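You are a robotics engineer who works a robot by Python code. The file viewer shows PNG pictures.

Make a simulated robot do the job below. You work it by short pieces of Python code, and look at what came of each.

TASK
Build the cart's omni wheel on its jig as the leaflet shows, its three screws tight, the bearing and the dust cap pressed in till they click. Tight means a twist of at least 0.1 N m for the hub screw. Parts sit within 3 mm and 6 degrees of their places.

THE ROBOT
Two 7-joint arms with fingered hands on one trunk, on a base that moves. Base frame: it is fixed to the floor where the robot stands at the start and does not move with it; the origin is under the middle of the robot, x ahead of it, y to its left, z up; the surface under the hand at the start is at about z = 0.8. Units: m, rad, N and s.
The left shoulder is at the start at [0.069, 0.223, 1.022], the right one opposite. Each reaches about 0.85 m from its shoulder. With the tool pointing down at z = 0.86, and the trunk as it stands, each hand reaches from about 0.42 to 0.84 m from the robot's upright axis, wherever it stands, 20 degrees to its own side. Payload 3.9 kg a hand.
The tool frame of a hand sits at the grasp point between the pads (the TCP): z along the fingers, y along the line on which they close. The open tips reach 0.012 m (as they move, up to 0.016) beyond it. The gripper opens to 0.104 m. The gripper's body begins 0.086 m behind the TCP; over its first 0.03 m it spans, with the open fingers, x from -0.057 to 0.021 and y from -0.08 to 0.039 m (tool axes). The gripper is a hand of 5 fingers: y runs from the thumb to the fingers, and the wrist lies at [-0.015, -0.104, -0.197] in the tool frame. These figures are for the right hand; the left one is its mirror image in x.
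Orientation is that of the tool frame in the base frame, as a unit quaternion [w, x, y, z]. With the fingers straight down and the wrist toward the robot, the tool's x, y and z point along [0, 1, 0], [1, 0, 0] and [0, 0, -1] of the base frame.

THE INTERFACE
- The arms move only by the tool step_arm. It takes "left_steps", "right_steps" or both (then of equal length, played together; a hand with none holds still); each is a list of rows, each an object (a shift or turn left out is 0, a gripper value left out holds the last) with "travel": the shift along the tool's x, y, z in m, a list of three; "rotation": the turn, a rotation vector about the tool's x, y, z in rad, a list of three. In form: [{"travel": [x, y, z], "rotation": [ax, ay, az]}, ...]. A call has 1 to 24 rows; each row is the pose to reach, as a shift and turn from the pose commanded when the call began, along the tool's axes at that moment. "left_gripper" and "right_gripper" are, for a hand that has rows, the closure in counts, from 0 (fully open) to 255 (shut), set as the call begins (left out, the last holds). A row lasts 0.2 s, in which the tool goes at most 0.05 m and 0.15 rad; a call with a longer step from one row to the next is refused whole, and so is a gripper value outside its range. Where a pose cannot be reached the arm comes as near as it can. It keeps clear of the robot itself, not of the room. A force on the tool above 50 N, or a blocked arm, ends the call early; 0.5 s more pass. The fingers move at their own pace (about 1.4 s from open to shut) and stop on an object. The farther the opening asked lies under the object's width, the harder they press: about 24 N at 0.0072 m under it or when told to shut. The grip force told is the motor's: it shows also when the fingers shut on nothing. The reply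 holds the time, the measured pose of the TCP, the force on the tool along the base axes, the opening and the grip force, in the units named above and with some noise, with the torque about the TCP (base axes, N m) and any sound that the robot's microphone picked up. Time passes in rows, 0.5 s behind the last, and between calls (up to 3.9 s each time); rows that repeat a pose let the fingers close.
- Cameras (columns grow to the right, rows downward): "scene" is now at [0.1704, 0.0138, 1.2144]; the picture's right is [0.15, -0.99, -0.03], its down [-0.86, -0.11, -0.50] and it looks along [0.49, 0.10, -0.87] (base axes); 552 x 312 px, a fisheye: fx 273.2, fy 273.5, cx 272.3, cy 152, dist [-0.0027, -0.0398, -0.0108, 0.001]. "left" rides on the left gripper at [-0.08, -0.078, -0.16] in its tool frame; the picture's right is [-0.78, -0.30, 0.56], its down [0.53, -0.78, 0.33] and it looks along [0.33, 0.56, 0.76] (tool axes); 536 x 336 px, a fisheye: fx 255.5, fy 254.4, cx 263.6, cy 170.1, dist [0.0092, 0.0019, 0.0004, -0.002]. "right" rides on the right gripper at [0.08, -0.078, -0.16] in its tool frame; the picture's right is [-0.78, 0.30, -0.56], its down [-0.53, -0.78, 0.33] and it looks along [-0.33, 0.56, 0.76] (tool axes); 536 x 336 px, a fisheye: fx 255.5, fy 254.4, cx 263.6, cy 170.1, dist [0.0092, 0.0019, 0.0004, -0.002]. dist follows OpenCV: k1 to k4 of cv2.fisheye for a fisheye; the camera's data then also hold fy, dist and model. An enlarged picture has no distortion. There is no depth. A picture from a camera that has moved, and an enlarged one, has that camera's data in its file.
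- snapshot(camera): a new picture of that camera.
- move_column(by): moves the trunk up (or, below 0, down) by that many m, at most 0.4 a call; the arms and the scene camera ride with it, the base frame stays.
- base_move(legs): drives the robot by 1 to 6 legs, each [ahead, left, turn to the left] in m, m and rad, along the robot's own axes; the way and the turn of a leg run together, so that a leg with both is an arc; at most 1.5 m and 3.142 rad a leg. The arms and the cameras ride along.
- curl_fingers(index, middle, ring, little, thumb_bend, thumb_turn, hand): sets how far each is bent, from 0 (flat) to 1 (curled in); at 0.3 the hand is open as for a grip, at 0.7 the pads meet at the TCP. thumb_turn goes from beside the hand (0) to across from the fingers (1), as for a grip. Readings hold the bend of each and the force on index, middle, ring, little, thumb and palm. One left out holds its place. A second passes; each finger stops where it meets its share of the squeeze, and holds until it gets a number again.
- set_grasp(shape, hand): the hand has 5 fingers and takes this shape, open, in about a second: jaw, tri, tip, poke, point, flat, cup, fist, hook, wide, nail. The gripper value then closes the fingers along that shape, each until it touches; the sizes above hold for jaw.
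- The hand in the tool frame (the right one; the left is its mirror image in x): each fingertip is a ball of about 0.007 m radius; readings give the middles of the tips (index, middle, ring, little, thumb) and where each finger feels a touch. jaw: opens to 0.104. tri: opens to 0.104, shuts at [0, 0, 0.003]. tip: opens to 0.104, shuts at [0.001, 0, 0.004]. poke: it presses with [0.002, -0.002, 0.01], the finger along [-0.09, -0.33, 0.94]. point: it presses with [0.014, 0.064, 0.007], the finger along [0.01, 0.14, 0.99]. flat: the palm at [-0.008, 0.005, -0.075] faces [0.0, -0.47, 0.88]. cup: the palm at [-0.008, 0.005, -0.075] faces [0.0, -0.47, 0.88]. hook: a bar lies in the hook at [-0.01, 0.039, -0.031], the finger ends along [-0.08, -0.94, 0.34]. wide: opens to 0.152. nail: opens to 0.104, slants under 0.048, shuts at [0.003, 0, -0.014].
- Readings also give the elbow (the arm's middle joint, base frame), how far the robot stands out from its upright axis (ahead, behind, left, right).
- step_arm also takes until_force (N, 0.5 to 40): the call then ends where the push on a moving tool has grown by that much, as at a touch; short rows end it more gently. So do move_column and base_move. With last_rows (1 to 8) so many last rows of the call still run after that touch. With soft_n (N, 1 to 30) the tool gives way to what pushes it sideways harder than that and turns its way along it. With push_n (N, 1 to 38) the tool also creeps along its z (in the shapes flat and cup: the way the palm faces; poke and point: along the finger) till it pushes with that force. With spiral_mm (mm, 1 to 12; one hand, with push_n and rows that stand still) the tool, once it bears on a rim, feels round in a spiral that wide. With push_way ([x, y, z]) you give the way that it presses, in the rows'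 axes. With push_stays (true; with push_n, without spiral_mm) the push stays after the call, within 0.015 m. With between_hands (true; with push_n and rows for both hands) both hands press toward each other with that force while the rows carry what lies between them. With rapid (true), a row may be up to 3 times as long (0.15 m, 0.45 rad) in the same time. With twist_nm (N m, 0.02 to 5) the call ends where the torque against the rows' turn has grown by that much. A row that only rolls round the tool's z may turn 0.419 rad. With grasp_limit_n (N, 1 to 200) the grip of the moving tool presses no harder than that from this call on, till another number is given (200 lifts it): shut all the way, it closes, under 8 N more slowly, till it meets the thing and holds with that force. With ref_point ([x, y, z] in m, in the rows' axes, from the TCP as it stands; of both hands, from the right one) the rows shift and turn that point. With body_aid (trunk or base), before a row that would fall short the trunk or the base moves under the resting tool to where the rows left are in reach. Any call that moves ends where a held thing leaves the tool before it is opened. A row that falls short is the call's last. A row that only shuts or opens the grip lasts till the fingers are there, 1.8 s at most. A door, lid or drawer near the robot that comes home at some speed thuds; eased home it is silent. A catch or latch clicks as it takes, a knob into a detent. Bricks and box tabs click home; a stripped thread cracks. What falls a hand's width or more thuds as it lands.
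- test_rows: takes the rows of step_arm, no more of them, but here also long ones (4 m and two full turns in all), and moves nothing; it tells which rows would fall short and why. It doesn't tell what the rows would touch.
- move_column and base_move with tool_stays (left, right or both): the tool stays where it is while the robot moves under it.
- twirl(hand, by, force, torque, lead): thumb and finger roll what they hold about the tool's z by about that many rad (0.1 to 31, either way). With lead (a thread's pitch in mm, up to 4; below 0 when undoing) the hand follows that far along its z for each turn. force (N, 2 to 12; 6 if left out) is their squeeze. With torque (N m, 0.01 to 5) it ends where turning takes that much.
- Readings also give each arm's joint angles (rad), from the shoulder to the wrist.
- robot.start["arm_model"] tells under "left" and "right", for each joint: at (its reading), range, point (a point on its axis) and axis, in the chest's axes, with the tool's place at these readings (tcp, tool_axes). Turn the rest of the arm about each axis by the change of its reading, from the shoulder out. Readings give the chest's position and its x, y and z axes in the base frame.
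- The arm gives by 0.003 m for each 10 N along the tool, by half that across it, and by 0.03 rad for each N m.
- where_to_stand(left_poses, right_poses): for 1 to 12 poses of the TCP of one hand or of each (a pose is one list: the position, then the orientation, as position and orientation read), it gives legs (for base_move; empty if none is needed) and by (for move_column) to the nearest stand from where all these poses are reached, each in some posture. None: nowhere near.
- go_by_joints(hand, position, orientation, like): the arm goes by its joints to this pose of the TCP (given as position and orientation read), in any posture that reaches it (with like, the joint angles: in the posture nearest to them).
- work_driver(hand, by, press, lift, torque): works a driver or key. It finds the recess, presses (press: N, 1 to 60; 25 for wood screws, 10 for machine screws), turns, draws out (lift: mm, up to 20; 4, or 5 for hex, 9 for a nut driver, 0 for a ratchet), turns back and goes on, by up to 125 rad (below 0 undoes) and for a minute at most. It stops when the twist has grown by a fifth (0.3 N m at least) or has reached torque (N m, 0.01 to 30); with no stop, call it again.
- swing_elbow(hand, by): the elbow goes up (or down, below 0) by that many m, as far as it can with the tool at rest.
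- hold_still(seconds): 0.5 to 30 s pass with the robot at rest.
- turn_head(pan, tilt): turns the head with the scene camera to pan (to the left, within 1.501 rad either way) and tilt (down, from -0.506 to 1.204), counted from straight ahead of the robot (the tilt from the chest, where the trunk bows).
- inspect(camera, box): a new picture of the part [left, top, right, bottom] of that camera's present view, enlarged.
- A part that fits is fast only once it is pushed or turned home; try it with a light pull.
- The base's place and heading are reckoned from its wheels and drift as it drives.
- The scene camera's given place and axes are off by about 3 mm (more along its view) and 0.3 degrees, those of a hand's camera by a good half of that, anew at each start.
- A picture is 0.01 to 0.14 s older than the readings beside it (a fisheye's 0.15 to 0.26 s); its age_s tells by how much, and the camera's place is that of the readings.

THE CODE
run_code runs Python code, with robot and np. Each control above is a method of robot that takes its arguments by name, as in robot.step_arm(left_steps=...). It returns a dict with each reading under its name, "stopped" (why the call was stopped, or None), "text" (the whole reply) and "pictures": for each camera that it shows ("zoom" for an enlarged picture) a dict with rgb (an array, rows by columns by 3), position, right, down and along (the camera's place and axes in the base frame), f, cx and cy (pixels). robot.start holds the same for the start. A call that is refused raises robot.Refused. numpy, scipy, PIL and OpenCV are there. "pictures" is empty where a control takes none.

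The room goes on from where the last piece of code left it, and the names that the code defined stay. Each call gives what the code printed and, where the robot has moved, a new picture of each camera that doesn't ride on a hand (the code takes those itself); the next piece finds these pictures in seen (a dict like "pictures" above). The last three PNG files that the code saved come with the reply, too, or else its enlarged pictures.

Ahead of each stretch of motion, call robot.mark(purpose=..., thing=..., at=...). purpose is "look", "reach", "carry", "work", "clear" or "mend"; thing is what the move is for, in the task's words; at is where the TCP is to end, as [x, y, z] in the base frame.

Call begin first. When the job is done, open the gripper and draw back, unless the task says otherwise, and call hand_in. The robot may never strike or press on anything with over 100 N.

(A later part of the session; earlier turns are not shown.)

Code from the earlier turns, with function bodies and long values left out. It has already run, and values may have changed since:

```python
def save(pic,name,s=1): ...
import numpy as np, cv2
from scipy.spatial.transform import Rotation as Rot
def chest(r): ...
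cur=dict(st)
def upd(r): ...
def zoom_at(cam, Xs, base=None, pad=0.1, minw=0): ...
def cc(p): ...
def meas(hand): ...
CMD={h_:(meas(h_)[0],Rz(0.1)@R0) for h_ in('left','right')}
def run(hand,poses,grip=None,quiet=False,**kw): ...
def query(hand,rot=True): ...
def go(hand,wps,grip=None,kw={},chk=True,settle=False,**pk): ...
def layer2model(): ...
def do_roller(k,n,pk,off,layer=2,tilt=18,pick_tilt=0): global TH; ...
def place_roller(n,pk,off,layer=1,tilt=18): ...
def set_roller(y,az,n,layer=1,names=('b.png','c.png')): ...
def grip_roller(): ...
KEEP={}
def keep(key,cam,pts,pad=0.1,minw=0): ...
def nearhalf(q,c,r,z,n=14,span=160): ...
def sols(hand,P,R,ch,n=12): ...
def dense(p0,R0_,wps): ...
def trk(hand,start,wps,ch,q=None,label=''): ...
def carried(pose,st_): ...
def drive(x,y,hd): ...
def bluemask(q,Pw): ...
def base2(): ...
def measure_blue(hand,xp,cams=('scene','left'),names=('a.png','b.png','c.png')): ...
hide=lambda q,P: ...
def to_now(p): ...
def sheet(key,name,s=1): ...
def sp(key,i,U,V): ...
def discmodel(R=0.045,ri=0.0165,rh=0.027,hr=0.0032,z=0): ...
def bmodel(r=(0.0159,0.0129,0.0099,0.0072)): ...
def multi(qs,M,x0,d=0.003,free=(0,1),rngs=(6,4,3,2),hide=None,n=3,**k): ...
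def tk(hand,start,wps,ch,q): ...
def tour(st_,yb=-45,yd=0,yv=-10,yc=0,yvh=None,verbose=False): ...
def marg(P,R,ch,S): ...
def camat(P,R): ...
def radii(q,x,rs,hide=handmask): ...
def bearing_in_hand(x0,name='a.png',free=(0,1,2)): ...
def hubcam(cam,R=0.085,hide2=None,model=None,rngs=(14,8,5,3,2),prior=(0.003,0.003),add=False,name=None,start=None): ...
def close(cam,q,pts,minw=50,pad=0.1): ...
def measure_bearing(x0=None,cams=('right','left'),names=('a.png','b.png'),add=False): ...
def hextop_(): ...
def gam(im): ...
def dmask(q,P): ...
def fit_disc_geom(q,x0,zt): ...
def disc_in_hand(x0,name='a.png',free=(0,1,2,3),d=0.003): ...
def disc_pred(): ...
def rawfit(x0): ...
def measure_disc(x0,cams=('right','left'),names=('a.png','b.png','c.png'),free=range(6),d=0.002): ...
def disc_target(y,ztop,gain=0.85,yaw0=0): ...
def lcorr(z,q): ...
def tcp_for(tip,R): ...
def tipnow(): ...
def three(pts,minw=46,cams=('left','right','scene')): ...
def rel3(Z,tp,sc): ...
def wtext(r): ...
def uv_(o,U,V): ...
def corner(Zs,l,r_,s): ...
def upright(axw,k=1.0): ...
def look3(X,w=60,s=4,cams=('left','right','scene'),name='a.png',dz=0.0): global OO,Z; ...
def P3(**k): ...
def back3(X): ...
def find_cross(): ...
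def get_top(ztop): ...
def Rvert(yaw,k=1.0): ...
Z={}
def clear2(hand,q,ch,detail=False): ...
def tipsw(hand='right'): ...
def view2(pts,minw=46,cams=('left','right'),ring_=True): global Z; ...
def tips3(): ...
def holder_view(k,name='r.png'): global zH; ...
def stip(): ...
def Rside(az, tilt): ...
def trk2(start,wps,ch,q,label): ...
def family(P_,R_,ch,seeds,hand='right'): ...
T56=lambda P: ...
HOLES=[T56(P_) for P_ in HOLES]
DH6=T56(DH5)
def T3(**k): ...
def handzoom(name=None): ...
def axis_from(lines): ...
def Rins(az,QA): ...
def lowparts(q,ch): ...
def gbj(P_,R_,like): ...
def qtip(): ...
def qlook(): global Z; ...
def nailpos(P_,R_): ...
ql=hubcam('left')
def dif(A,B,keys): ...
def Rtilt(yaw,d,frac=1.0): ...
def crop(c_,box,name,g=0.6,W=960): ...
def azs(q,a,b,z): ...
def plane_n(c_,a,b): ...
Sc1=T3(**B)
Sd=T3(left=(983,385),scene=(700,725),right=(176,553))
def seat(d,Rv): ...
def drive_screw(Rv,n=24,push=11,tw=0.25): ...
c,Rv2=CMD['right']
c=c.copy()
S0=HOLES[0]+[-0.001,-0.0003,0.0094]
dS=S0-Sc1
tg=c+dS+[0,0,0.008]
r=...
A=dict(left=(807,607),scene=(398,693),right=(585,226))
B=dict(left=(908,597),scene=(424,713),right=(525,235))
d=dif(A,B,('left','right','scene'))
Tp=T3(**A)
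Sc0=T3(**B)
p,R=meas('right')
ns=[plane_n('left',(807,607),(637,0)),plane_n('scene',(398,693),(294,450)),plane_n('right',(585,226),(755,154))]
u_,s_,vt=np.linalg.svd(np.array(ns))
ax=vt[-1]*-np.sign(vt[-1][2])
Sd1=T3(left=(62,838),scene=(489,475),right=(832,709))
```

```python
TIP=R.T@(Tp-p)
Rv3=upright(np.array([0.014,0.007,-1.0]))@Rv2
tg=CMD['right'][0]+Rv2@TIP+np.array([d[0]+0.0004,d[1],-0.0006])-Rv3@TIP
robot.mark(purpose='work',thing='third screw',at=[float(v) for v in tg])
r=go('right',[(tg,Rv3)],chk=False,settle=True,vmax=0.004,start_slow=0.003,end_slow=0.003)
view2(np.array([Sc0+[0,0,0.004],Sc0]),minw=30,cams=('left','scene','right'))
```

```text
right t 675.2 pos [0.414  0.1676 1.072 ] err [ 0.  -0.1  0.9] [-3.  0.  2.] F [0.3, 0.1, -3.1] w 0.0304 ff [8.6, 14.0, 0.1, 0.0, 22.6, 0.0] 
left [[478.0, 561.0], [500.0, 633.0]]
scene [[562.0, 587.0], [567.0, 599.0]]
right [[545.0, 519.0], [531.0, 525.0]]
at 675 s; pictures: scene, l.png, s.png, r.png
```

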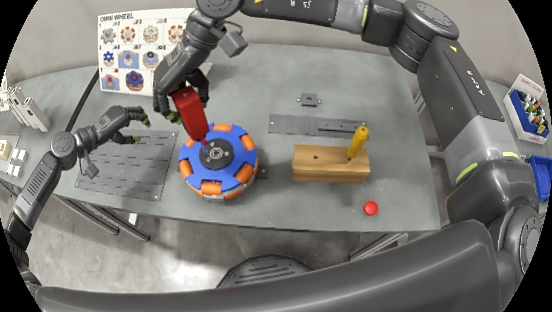

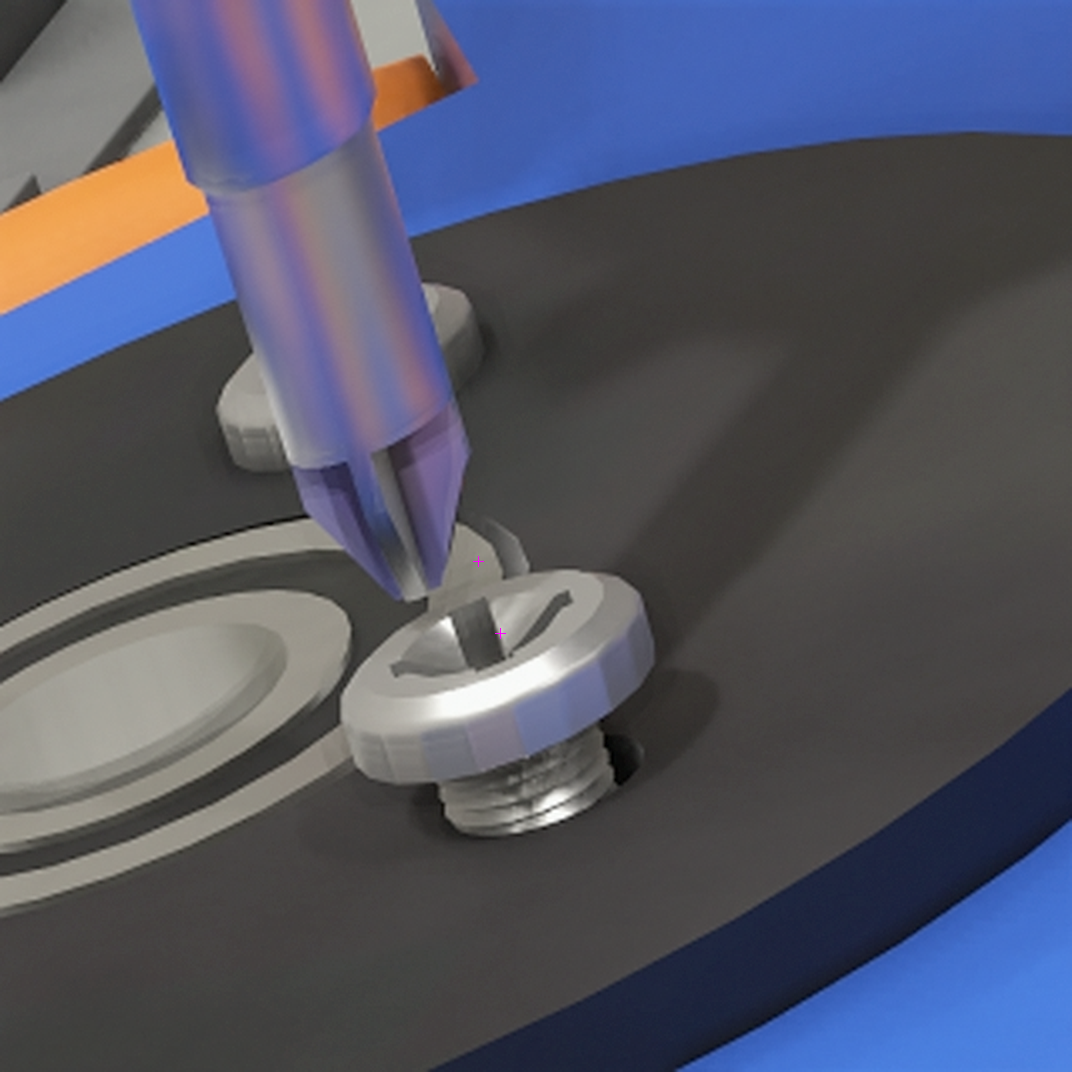

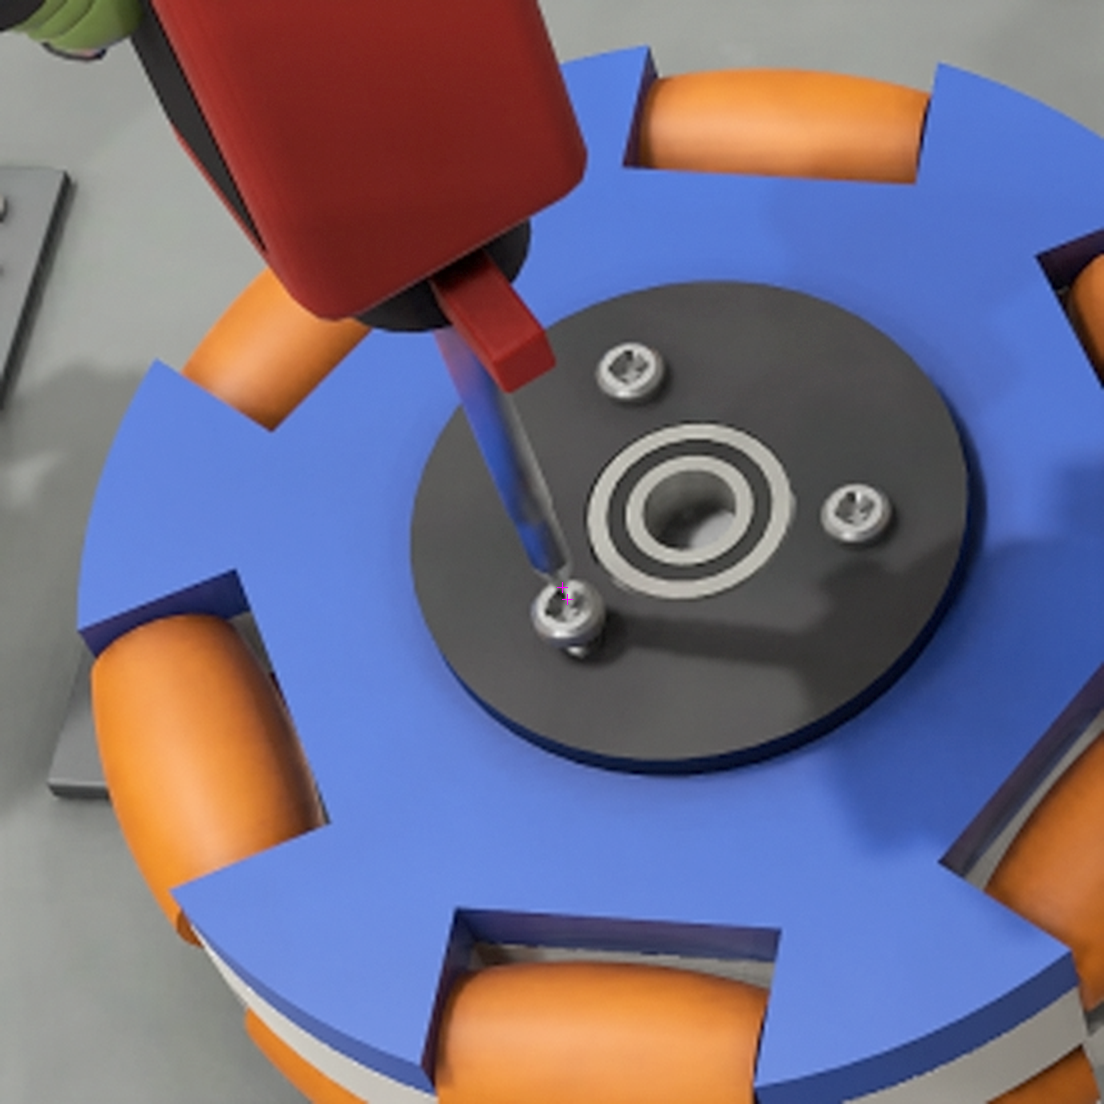

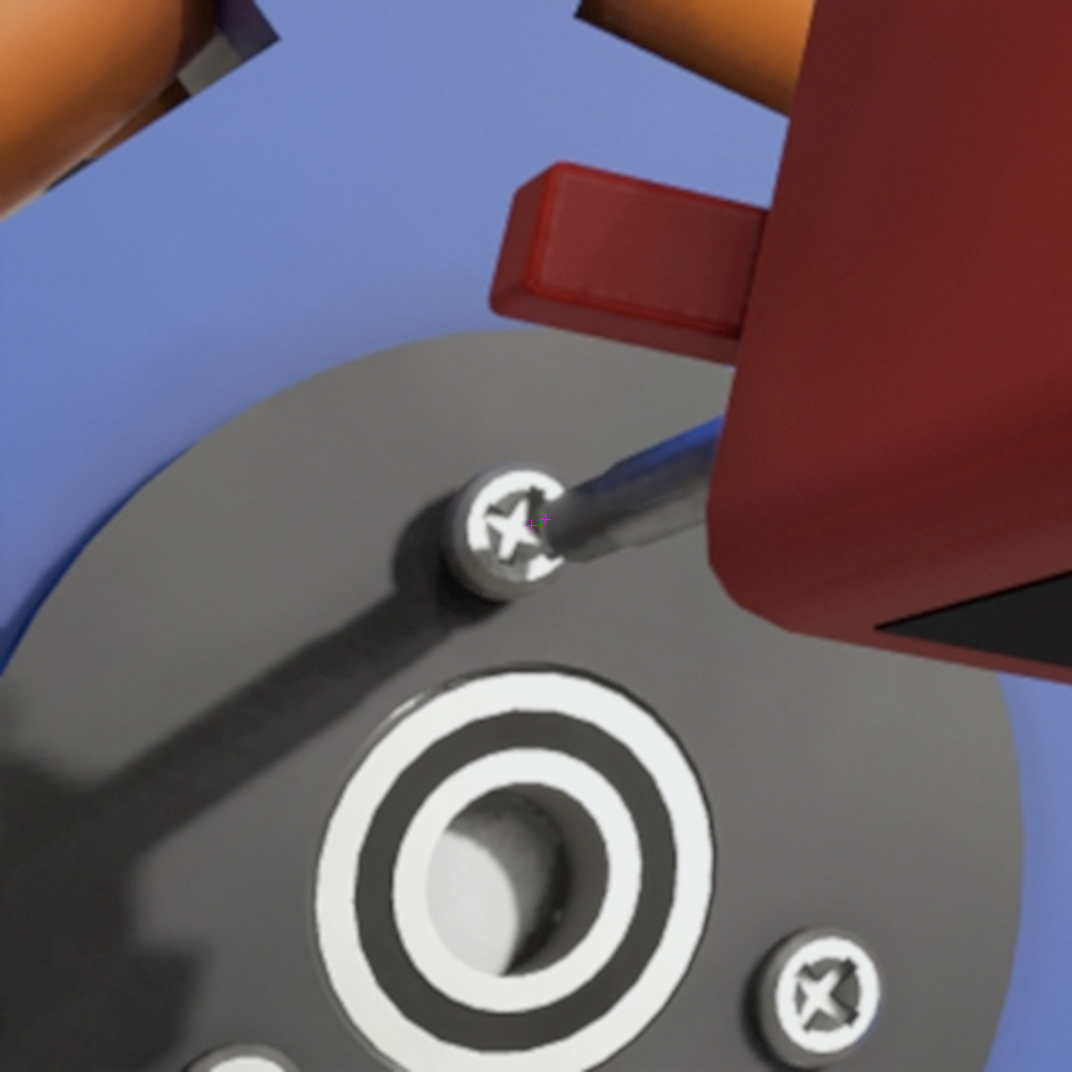

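```python
A=dict(left=(420,596),scene=(561,583),right=(549,543)); B=dict(left=(483,633),scene=(566,604),right=(520,526))
for ks in (('left','right','scene'),('left','right'),('left','scene')): print(ks,np.round(dif(A,B,ks)*1000,1))
d=dif(A,B,('left','right','scene'))
r=seat(d*[0.9,0.9,1],Rv3); print(r['stopped'],r['right_ft_force'])
view2(np.array([Sc0+[0,0,0.004],Sc0]),minw=30,cams=('left','right'))
```

```text
('left', 'right', 'scene') [-2.1  0.  -2.9]
('left', 'right') [-2.1  0.2 -2.7]
('left', 'scene') [-1.8 -0.2 -3. ]
right t 676.3 pos [0.4119 0.1674 1.0675] err [-0.2 -0.3  0.4] [-3.  0.  2.] F [-0.6, -0.4, -2.9] w 0.0304 ff [8.6, 14.1, 0.0, 0.0, 22.5, 0.0] 
None [-0.6, -0.4, -2.9]
left [[478.0, 559.0], [500.0, 632.0]]
right [[548.0, 515.0], [534.0, 520.0]]
at 676 s; pictures: scene, l.png, r.png
```

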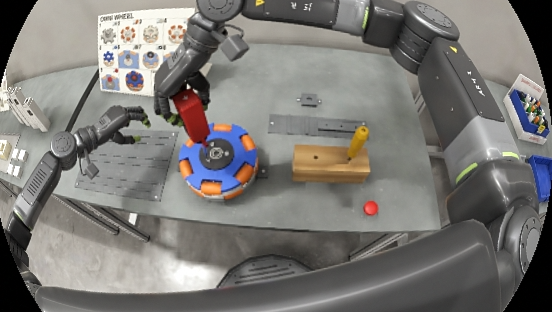

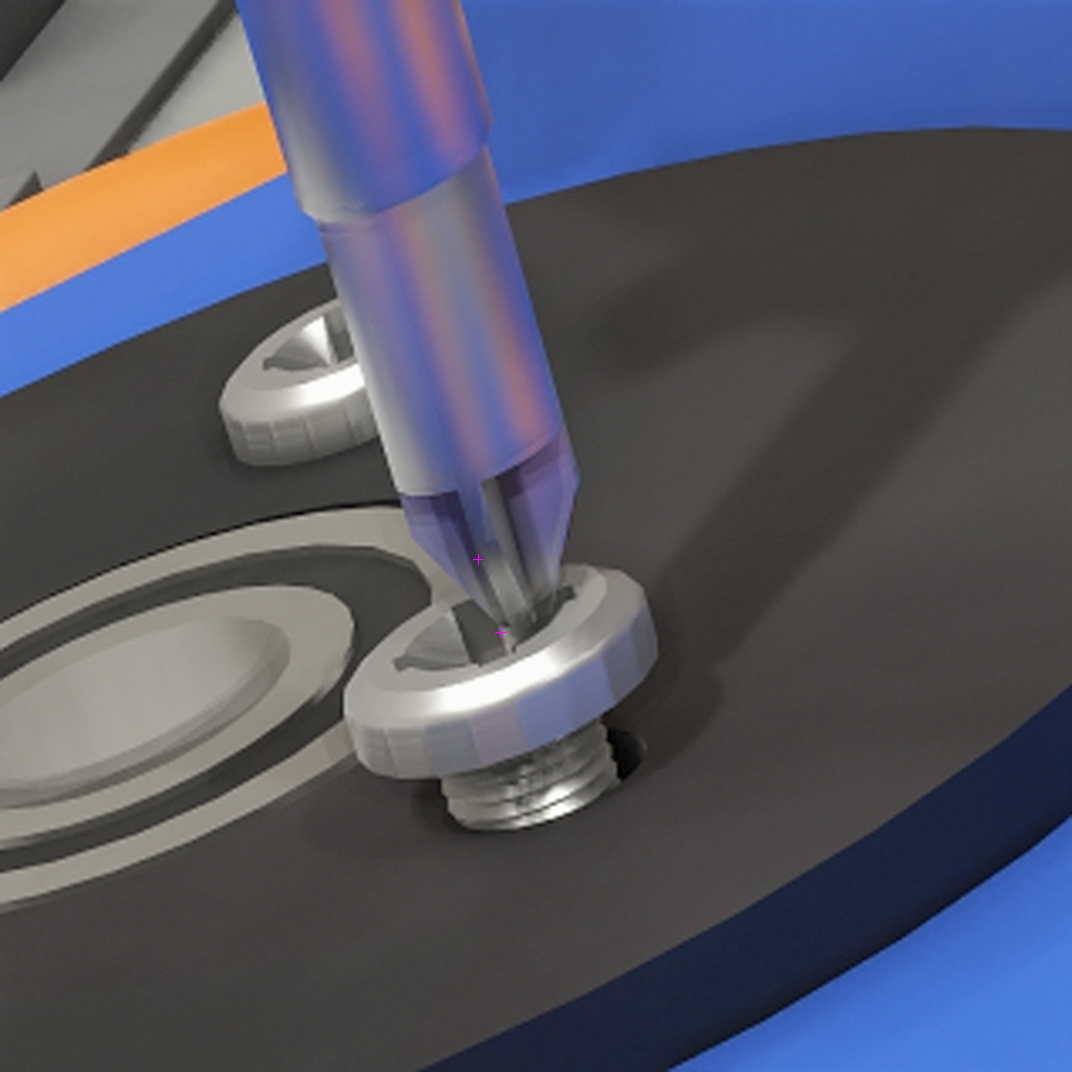

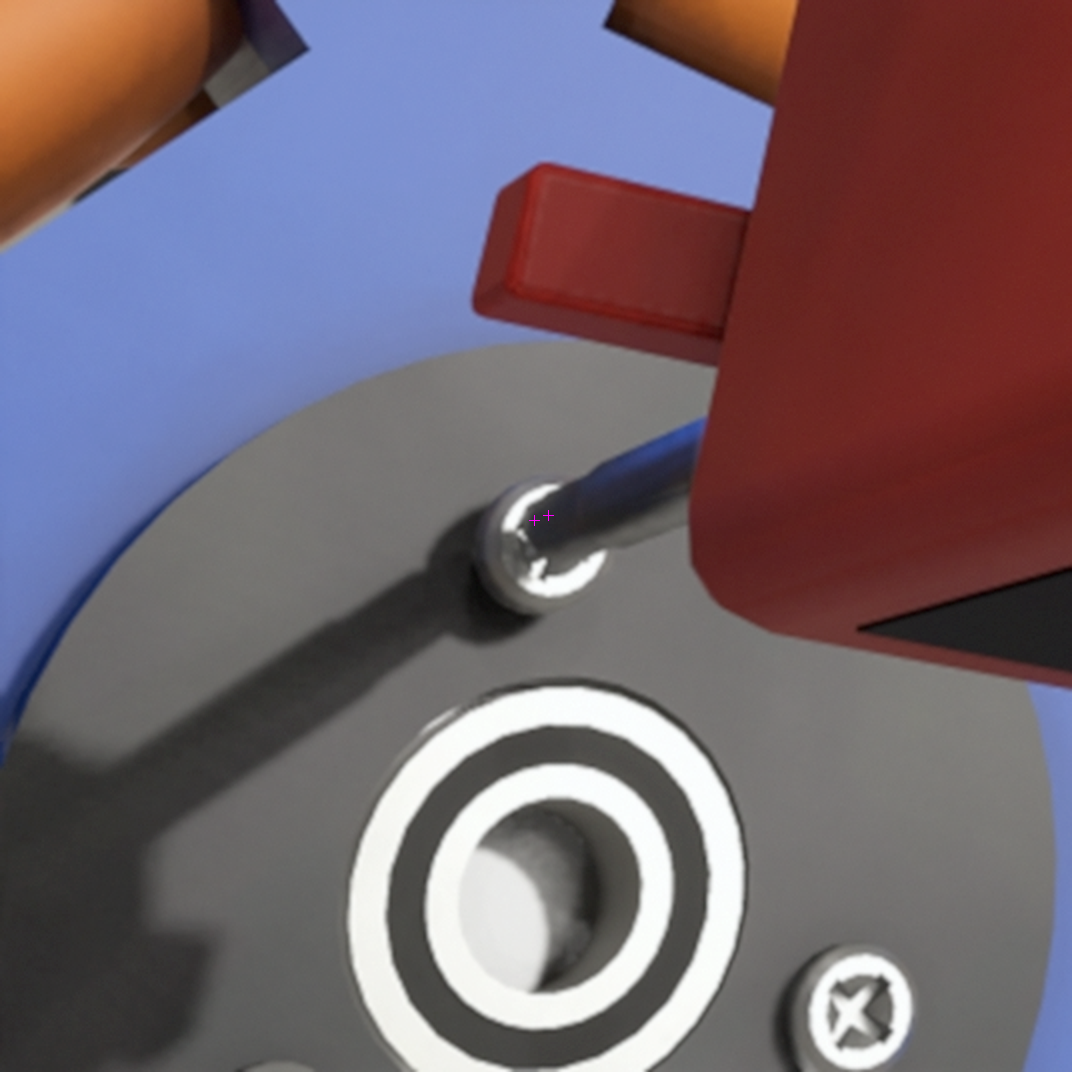

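```python
c=CMD['right'][0].copy()
r=run('right',[(c+[0.001,-0.0002,-0.0004],Rv3),(c+[0.0013,-0.0002,-0.001],Rv3)],until_force=2); print(r['stopped'])
way=Rv3.T@np.array([0,0,-1.]); z0=meas('right')[0][2]
def push_rows(n,tw):
    rows=[{'rotation':[float(v) for v in way*0.002*(k+1)]} for k in range(n)]
    return upd(robot.step_arm(right_steps=rows,push_n=11,push_way=[float(v) for v in way],twist_nm=tw,ref_point=[float(v) for v in TIP]))
rs=[push_rows(22,0.25)]
if not rs[-1]['stopped']: rs.append(push_rows(12,0.2))
r=upd(robot.step_arm(right_steps=[{'travel':[float(v) for v in -way*s]} for s in ((0.002,0.003) if rs[-1]['stopped'] else (0.003,0.0045))]))
for r1 in rs: print(r1['clock'],r1['stopped'],'sank',z0-r1['right_position'][2],r1['right_ft_force'],r1['right_torque'],r1.get('heard'))
print(r['right_ft_force'],r['right_finger forces'])
CMD['right']=query('right')
view2(np.array([Sc0-[0,0,0.002],Sc0]),minw=30,cams=('left','right'))
```

```text
right t 676.9 pos [0.4126 0.1686 1.0665] err [-0.8  1.1  0.4] [-3.  0.  2.] F [1.0, 0.3, -2.7] w 0.0304 ff [8.6, 13.9, 0.0, 0.1, 22.5, 0.0] 
None
681.6 None sank 0.0047999999999999154 [0.6, 0.2, 7.7] [-0.02, 0.0, 0.03] None
683.6 stopped in row 6 (right hand): the torque grew by the amount asked; the commanded pose is now the measured one sank 0.006099999999999994 [-0.1, -0.2, -0.5] [-0.01, 0.03, 0.03] None
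[-0.3, 0.3, -3.9] [8.0, 14.4, 0.0, 0.1, 22.6, 0.0]
left [[497.0, 607.0], [486.0, 571.0]]
right [[531.0, 524.0], [538.0, 521.0]]
at 684 s; pictures: scene, l.png, r.png
```

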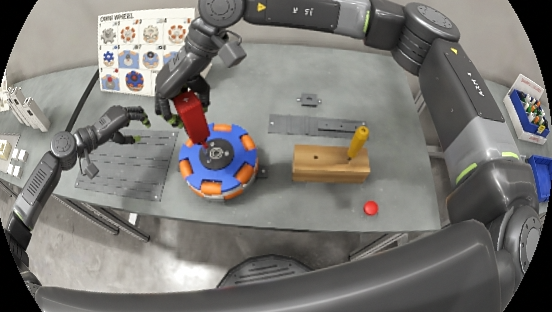

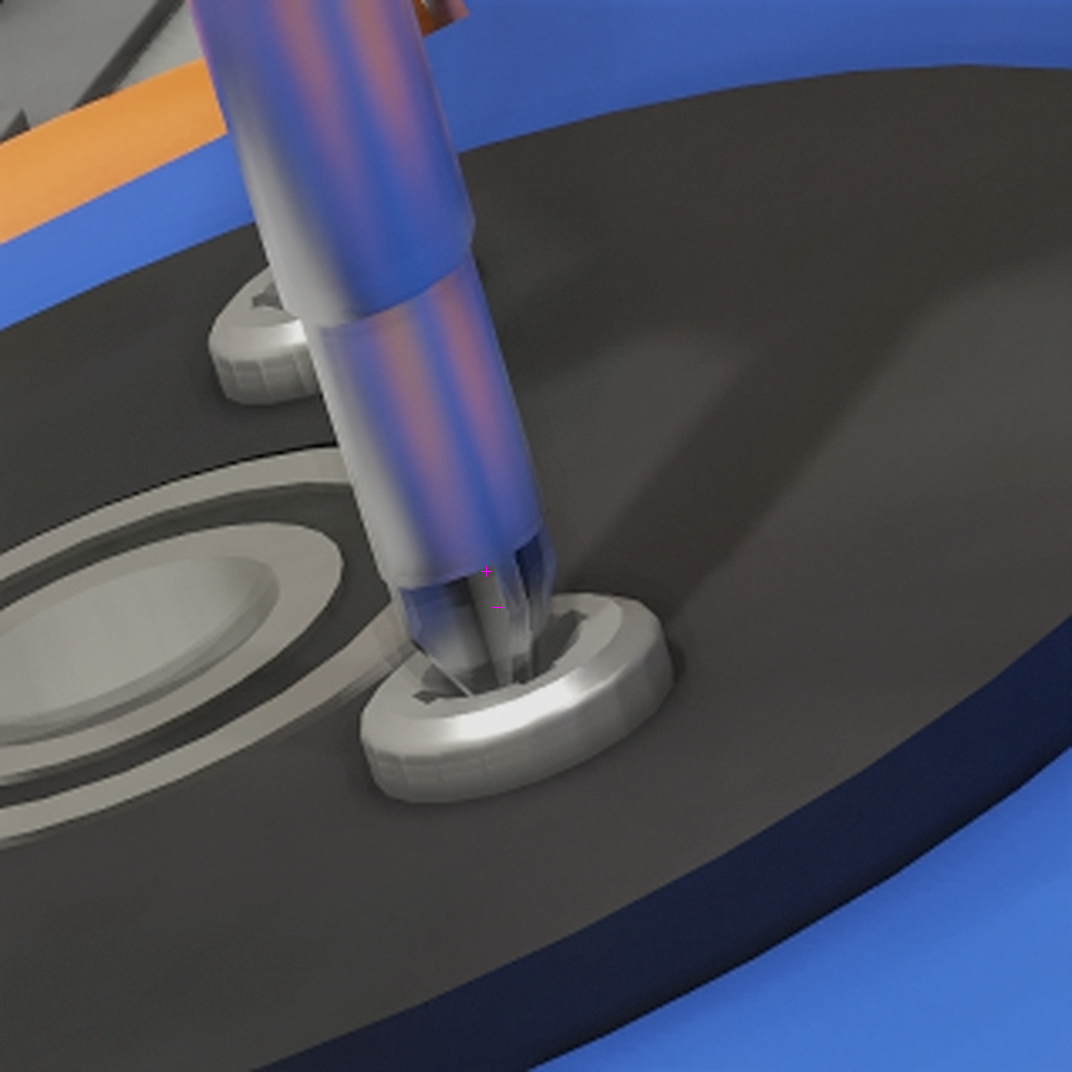

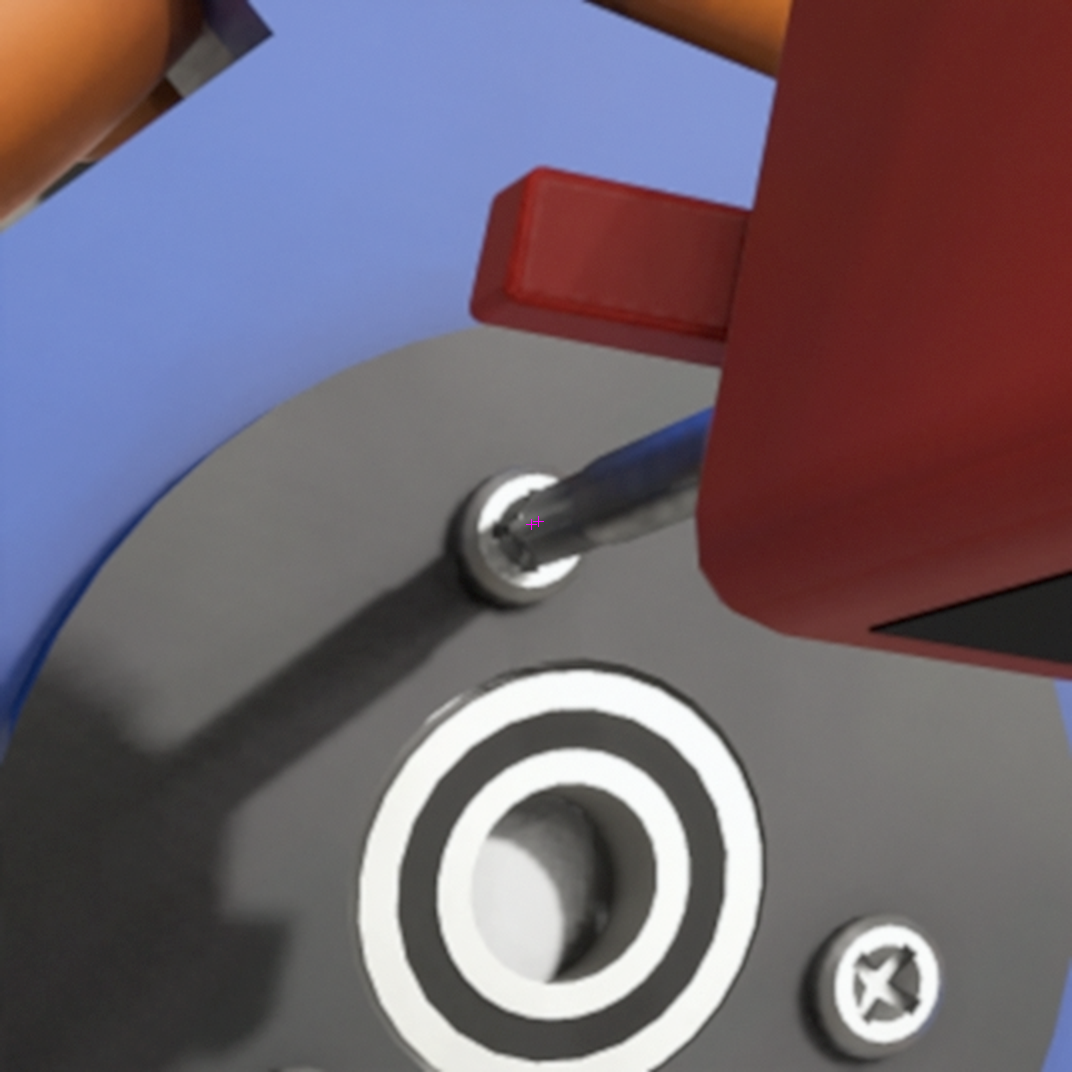

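```python
z,b_=find_cross(); save(z,'a.png',2); Z['right']=cc(z)
p,R=meas('right'); print(np.round(R,3))
zz=zoom_at('scene',np.array([DH6+[0,0,0.0]]),minw=46); save(zz,'b.png',2); Z['scene']=cc(zz)
zz=zoom_at('left',np.array([DH6+[0,0,0.0]]),minw=30); save(zz,'c.png',2); Z['left']=lcorr(zz,ql)
```

```text
[[-0.969 -0.244 -0.046]
 [-0.244  0.97  -0.022]
 [ 0.05  -0.01  -0.999]]
at 684 s; pictures: a.png, b.png, c.png
```

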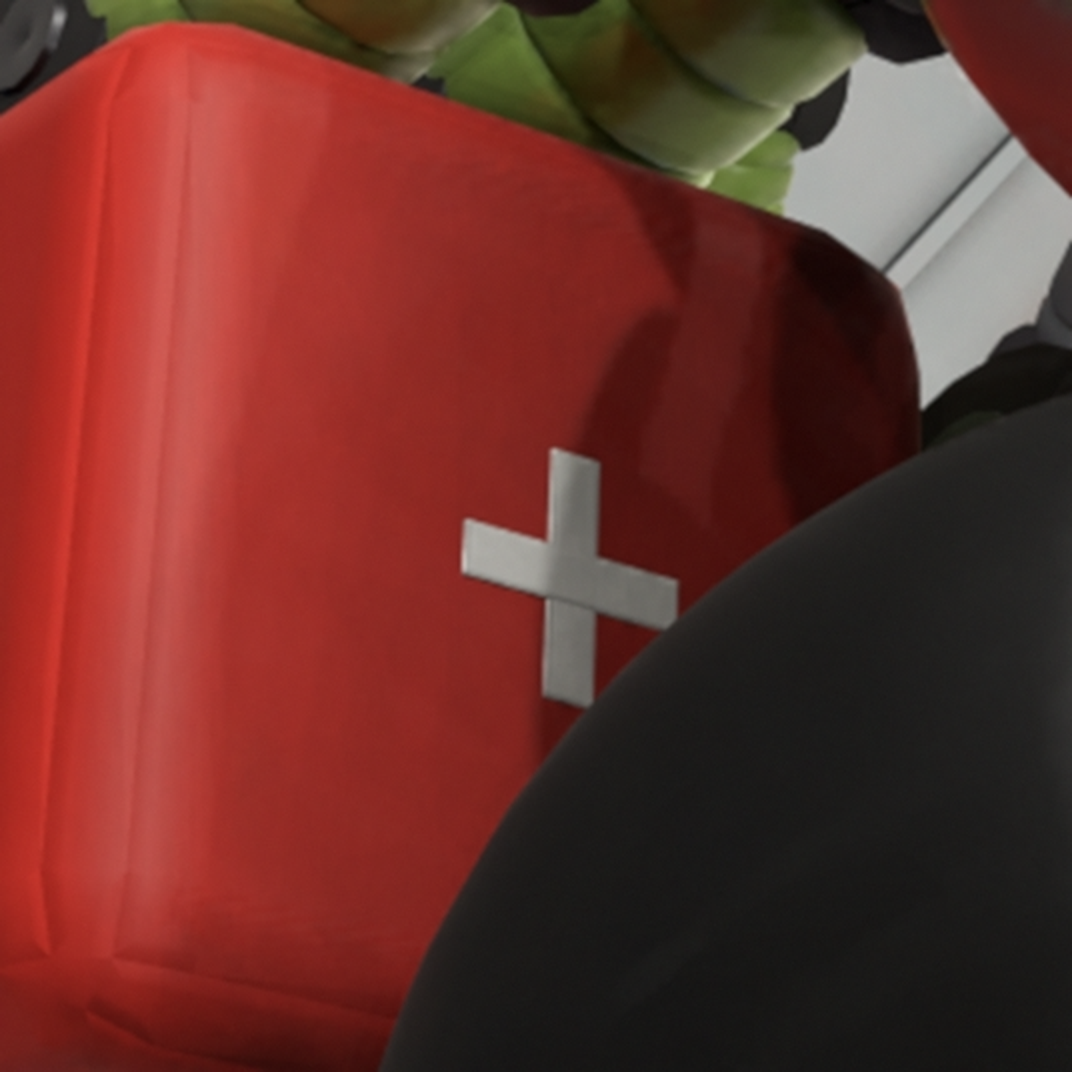

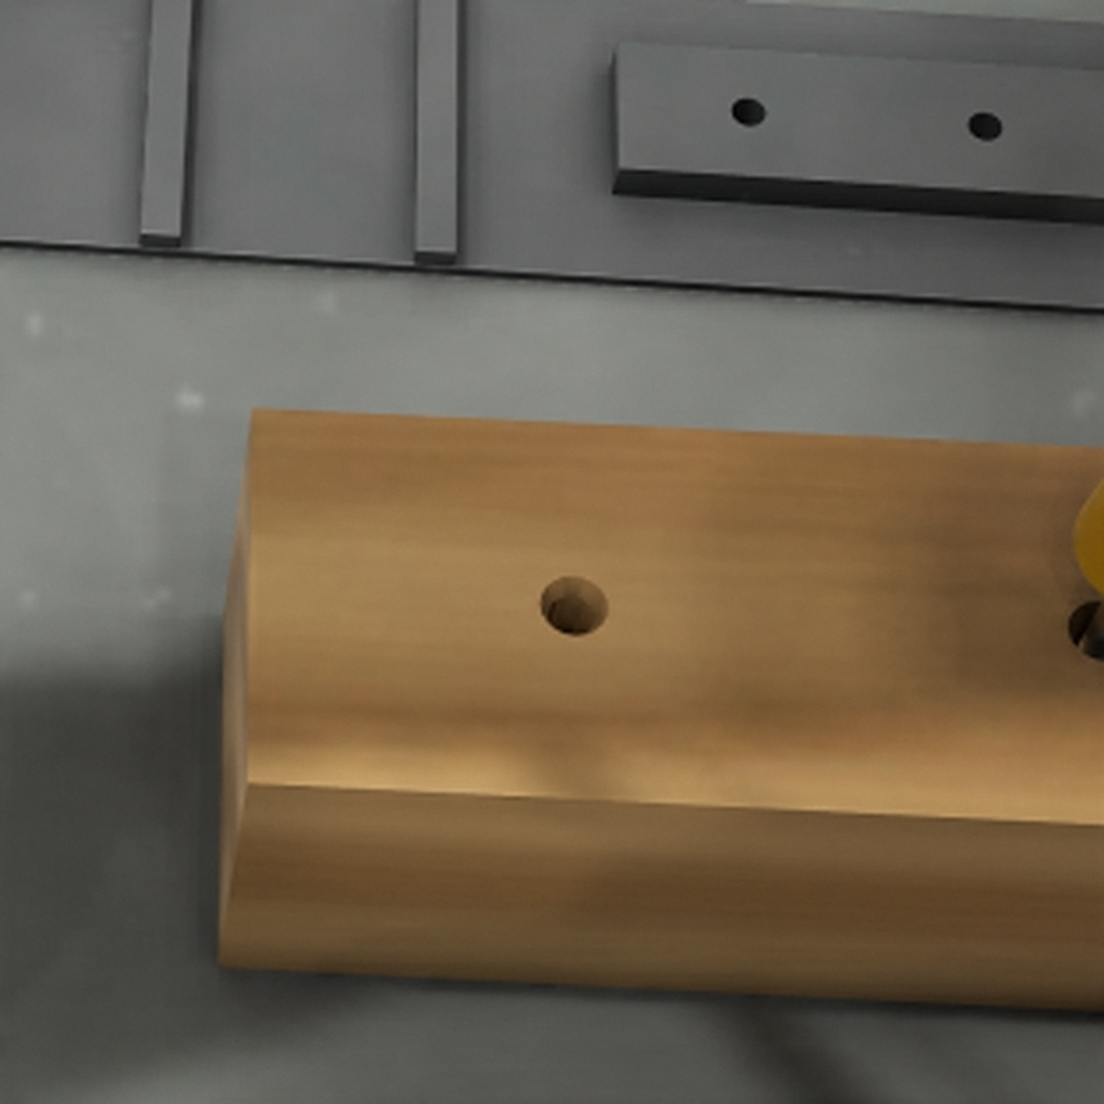

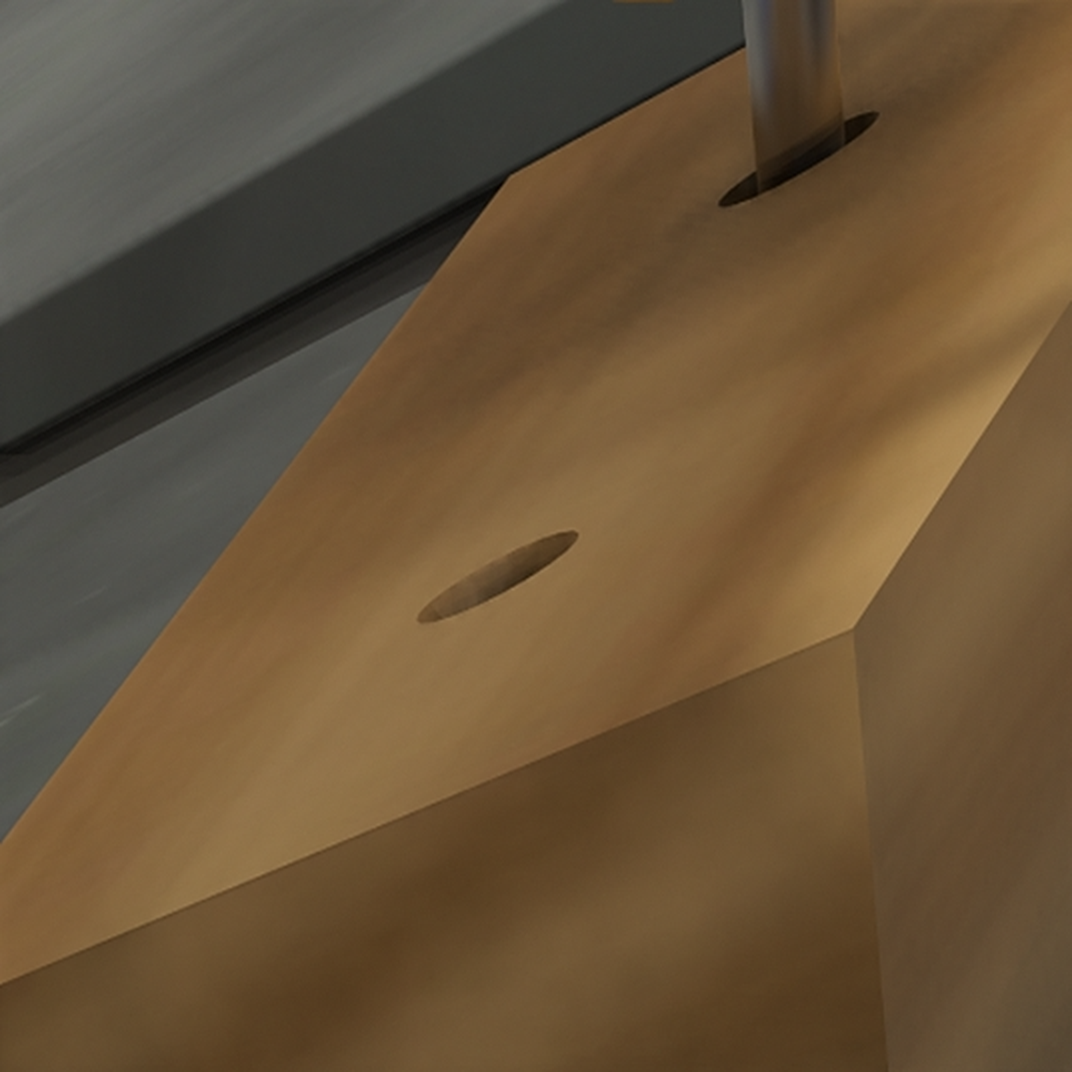

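```python
zt=p[2]+0.047
a1=azs(Z['right'],(567,702),(575,454),zt); a2=azs(Z['right'],(464,545),(677,605),zt); print(a1,a2)
hyaw=np.degrees(np.arctan2(R[1,1],R[0,1])); tw=(a1[0]+a2[0]+90)/2-hyaw; print('hand yaw',hyaw,'twist',tw)
Hb=T3(left=(497,577),scene=(574,605)); print(DH6)
c,Rc=CMD['right']; c=c.copy()
ch=chest(cur); q=np.array(cur['right_joint angles'])
for y_ in (67,72,76):
    Rb=Rot.from_euler('z',y_-hyaw,degrees=True).as_matrix()@Rc
    hb=DH6+[0,0,0.012]-Rb@TIP
    Rm=Rot.from_euler('z',(y_-hyaw)*0.35,degrees=True).as_matrix()@Rc
    wps=[(c+[0,0,0.03],Rc,0.012),(np.array([0.41,0.02,1.095]),Rm),(hb+[0,0,0.02],Rb,0.02),(hb,Rb),(hb-[0,0,0.078],Rb)]
    trk2(CMD['right'],wps,ch,q,'y%d'%y_)
print(KEEP['cap'] if 'cap' in KEEP else None)
```

```text
(np.float64(119.29469476296501), np.float64(0.01009259024353312)) (np.float64(29.852372577063925), np.float64(0.010188443544352986))
hand yaw 104.15045392347277 twist 15.423079746541703
[ 0.4032 -0.0943  0.8709] [0.4 0.4]
[ 0.404  -0.0937  0.8704]
   y67        err 0.0000 marg 0.05 clear 29 fing [ 1.95  1.04 -2.33  2.11 -1.45  0.48  2.95] [ 0.25 -0.43  1.31]
   y72        err 0.0000 marg 0.13 clear 29 fing [ 1.37  1.15 -1.62  2.08 -1.52  0.8   2.82] [ 0.23 -0.44  1.23]
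   y76        err 0.0000 marg 0.22 clear 29 fing [ 1.36  1.13 -1.6   2.05 -1.46  0.83  2.72] [ 0.23 -0.44  1.23]
[{'position': array([0.2874, 0.3188, 1.0009]), 'right': array([-0.773 , -0.1586, -0.6142]), 'down': array([ 0.2859,  0.7773, -0.5605]), 'along': array([ 0.5663, -0.6088, -0.5555]), 'f': 1717.6, 'cx': -616.1, 'cy': 1530.1, 'age_s': 0.231, 'rgb': array([[[111, 112, 107],
        [111, 114, 107],
        [111, 114, 107],
        ...,
        [ 79,  77,  72],
        [ 84,  81,  76],
        [ 83,  80,  74]],

       [[112, 113, 107],
        [111, 113, 106],
        [112, 114, 107],
        ...,
        [ 78,  76,  71],
        [ 83,  81,  76],
        [ 85,  82,  76]],

       [[112, 113, 107],
        [111, 112, 106],
        [113, 114, 108],
        ...,
        [ 76,  74,  69],
        [ 83,  81,  75],
        [ 83,  81,  75]],

       ...,

       [[ 93,  92,  87],
        [ 90,  88,  83],
        [ 90,  88,  82],
        ...,
        [ 88,  89,  81],
        [ 89,  90,  82],
        [ 89,  91,  82]],

       [[ 92,  91,  86],
        [ 89,  88,  83],
        [ 89,  88,  82],
        ...,
        [ 89,  91,  82],
        [ 89,  91,  82],
        [ 89,  90,  81]],

       [[ 88,  88,  83],
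        [ 90,  90,  84],
        [ 89,  89,  83],
        ...,
        [ 92,  94,  85],
        [ 90,  92,  83],
        [ 90,  92,  83]]], shape=(536, 536, 3), dtype=uint8), 'cam': 'left', 'stand': 3}, {'position': array([0.0498, 0.0955, 1.4656]), 'right': array([ 0.147 , -0.9891, -0.0002]), 'down': array([-0.7393, -0.1098, -0.6643]), 'along': array([ 0.6571,  0.0978, -0.7474]), 'f': 1683.7, 'cx': -765.7, 'cy': -624.6, 'age_s': 0.209, 'rgb': array([[[ 65,  51,  33],
        [ 69,  53,  35],
        [ 70,  54,  35],
        ...,
        [123, 126, 118],
        [123, 127, 119],
        [123, 128, 119]],

       [[ 63,  50,  31],
        [ 66,  52,  33],
        [ 68,  53,  33],
        ...,
        [121, 125, 117],
        [122, 126, 118],
        [121, 125, 116]],

       [[ 61,  48,  29],
        [ 63,  49,  31],
        [ 65,  50,  32],
        ...,
        [121, 126, 117],
        [122, 126, 117],
        [122, 126, 116]],

       ...,

       [[ 50,  46,  44],
        [ 50,  47,  44],
        [ 50,  48,  43],
        ...,
        [122, 123, 118],
        [122, 123, 119],
        [121, 123, 119]],

       [[ 50,  47,  45],
        [ 50,  47,  44],
        [ 50,  47,  44],
        ...,
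        [122, 124, 119],
        [122, 123, 120],
        [123, 124, 121]],

       [[ 50,  48,  46],
        [ 51,  49,  46],
        [ 51,  47,  44],
        ...,
        [122, 123, 120],
        [122, 123, 120],
        [123, 122, 120]]], shape=(552, 552, 3), dtype=uint8), 'cam': 'scene', 'stand': 3}, {'position': array([ 0.4886, -0.2538,  1.2533]), 'right': array([-0.8889, -0.3807,  0.2548]), 'down': array([-0.4582,  0.7384, -0.4948]), 'along': array([ 0.0002, -0.5566, -0.8309]), 'f': 1999.5, 'cx': -127.1, 'cy': -1281.5, 'age_s': 0.178, 'rgb': array([[[107, 106, 100],
        [105, 105, 100],
        [104, 105, 100],
        ...,
        [107, 109, 103],
        [108, 109, 103],
        [108, 109, 103]],

       [[107, 107, 101],
        [105, 106, 100],
        [104, 105,  99],
        ...,
        [108, 109, 103],
        [108, 109, 103],
        [108, 108, 103]],

       [[106, 107, 101],
        [105, 106, 100],
        [106, 106, 101],
        ...,
        [109, 111, 105],
        [108, 109, 104],
        [107, 108, 103]],

       ...,

       [[ 95,  97,  90],
        [ 96,  98,  92],
        [ 96,  97,  92],
        ...,
        [113, 113, 109],
        [112, 112, 108],
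        [112, 112, 108]],

       [[ 94,  95,  90],
        [ 96,  97,  92],
        [ 95,  96,  91],
        ...,
        [113, 114, 109],
        [111, 111, 107],
        [112, 112, 108]],

       [[ 94,  97,  92],
        [ 93,  95,  90],
        [ 95,  96,  92],
        ...,
        [111, 113, 108],
        [111, 111, 107],
        [111, 112, 107]]], shape=(536, 536, 3), dtype=uint8), 'cam': 'right', 'stand': 3}]
at 684 s; pictures: none, as the robot has not moved
```

```python
y_=73
Rb=Rot.from_euler('z',y_-hyaw,degrees=True).as_matrix()@Rc
hb=DH6+[-0.0004,-0.0003,0.010]-Rb@TIP
Rm=Rot.from_euler('z',(y_-hyaw)*0.35,degrees=True).as_matrix()@Rc
wps=[(c+[0,0,0.03],Rc,0.012),(np.array([0.41,0.02,1.095]),Rm),(hb+[0,0,0.02],Rb,0.02),(hb,Rb)]
robot.mark(purpose='carry',thing='electric driver',at=[float(v) for v in hb])
r=go('right',wps,chk=False,settle=True,vmax=0.038,start_slow=0.006,end_slow=0.006,acc=0.01)
print(r['stopped'],r['right_finger forces'],r['right_joint angles'])
view2(np.array([tipnow(),DH6,tipnow()+[0,0,0.02]]),minw=40,cams=('left','scene','right'))
```

```text
right t 688.2 pos [ 0.4056 -0.0895  1.0545] err [0.1 1.7 0.6] [-2.  2. -2.] F [-0.6, 1.0, -3.7] w 0.0314 ff [8.7, 13.9, 0.0, 0.0, 22.7, 0.0] 
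None [8.7, 13.9, 0.0, 0.0, 22.7, 0.0] [1.489, 1.166, -1.496, 2.122, -1.386, 0.981, 2.857]
left [[551.0, 487.0], [557.0, 578.0], [527.0, 309.0]]
scene [[565.0, 616.0], [562.0, 645.0], [583.0, 552.0]]
right [[525.0, 508.0], [493.0, 536.0], [599.0, 478.0]]
at 688 s; pictures: scene, l.png, s.png, r.png
```

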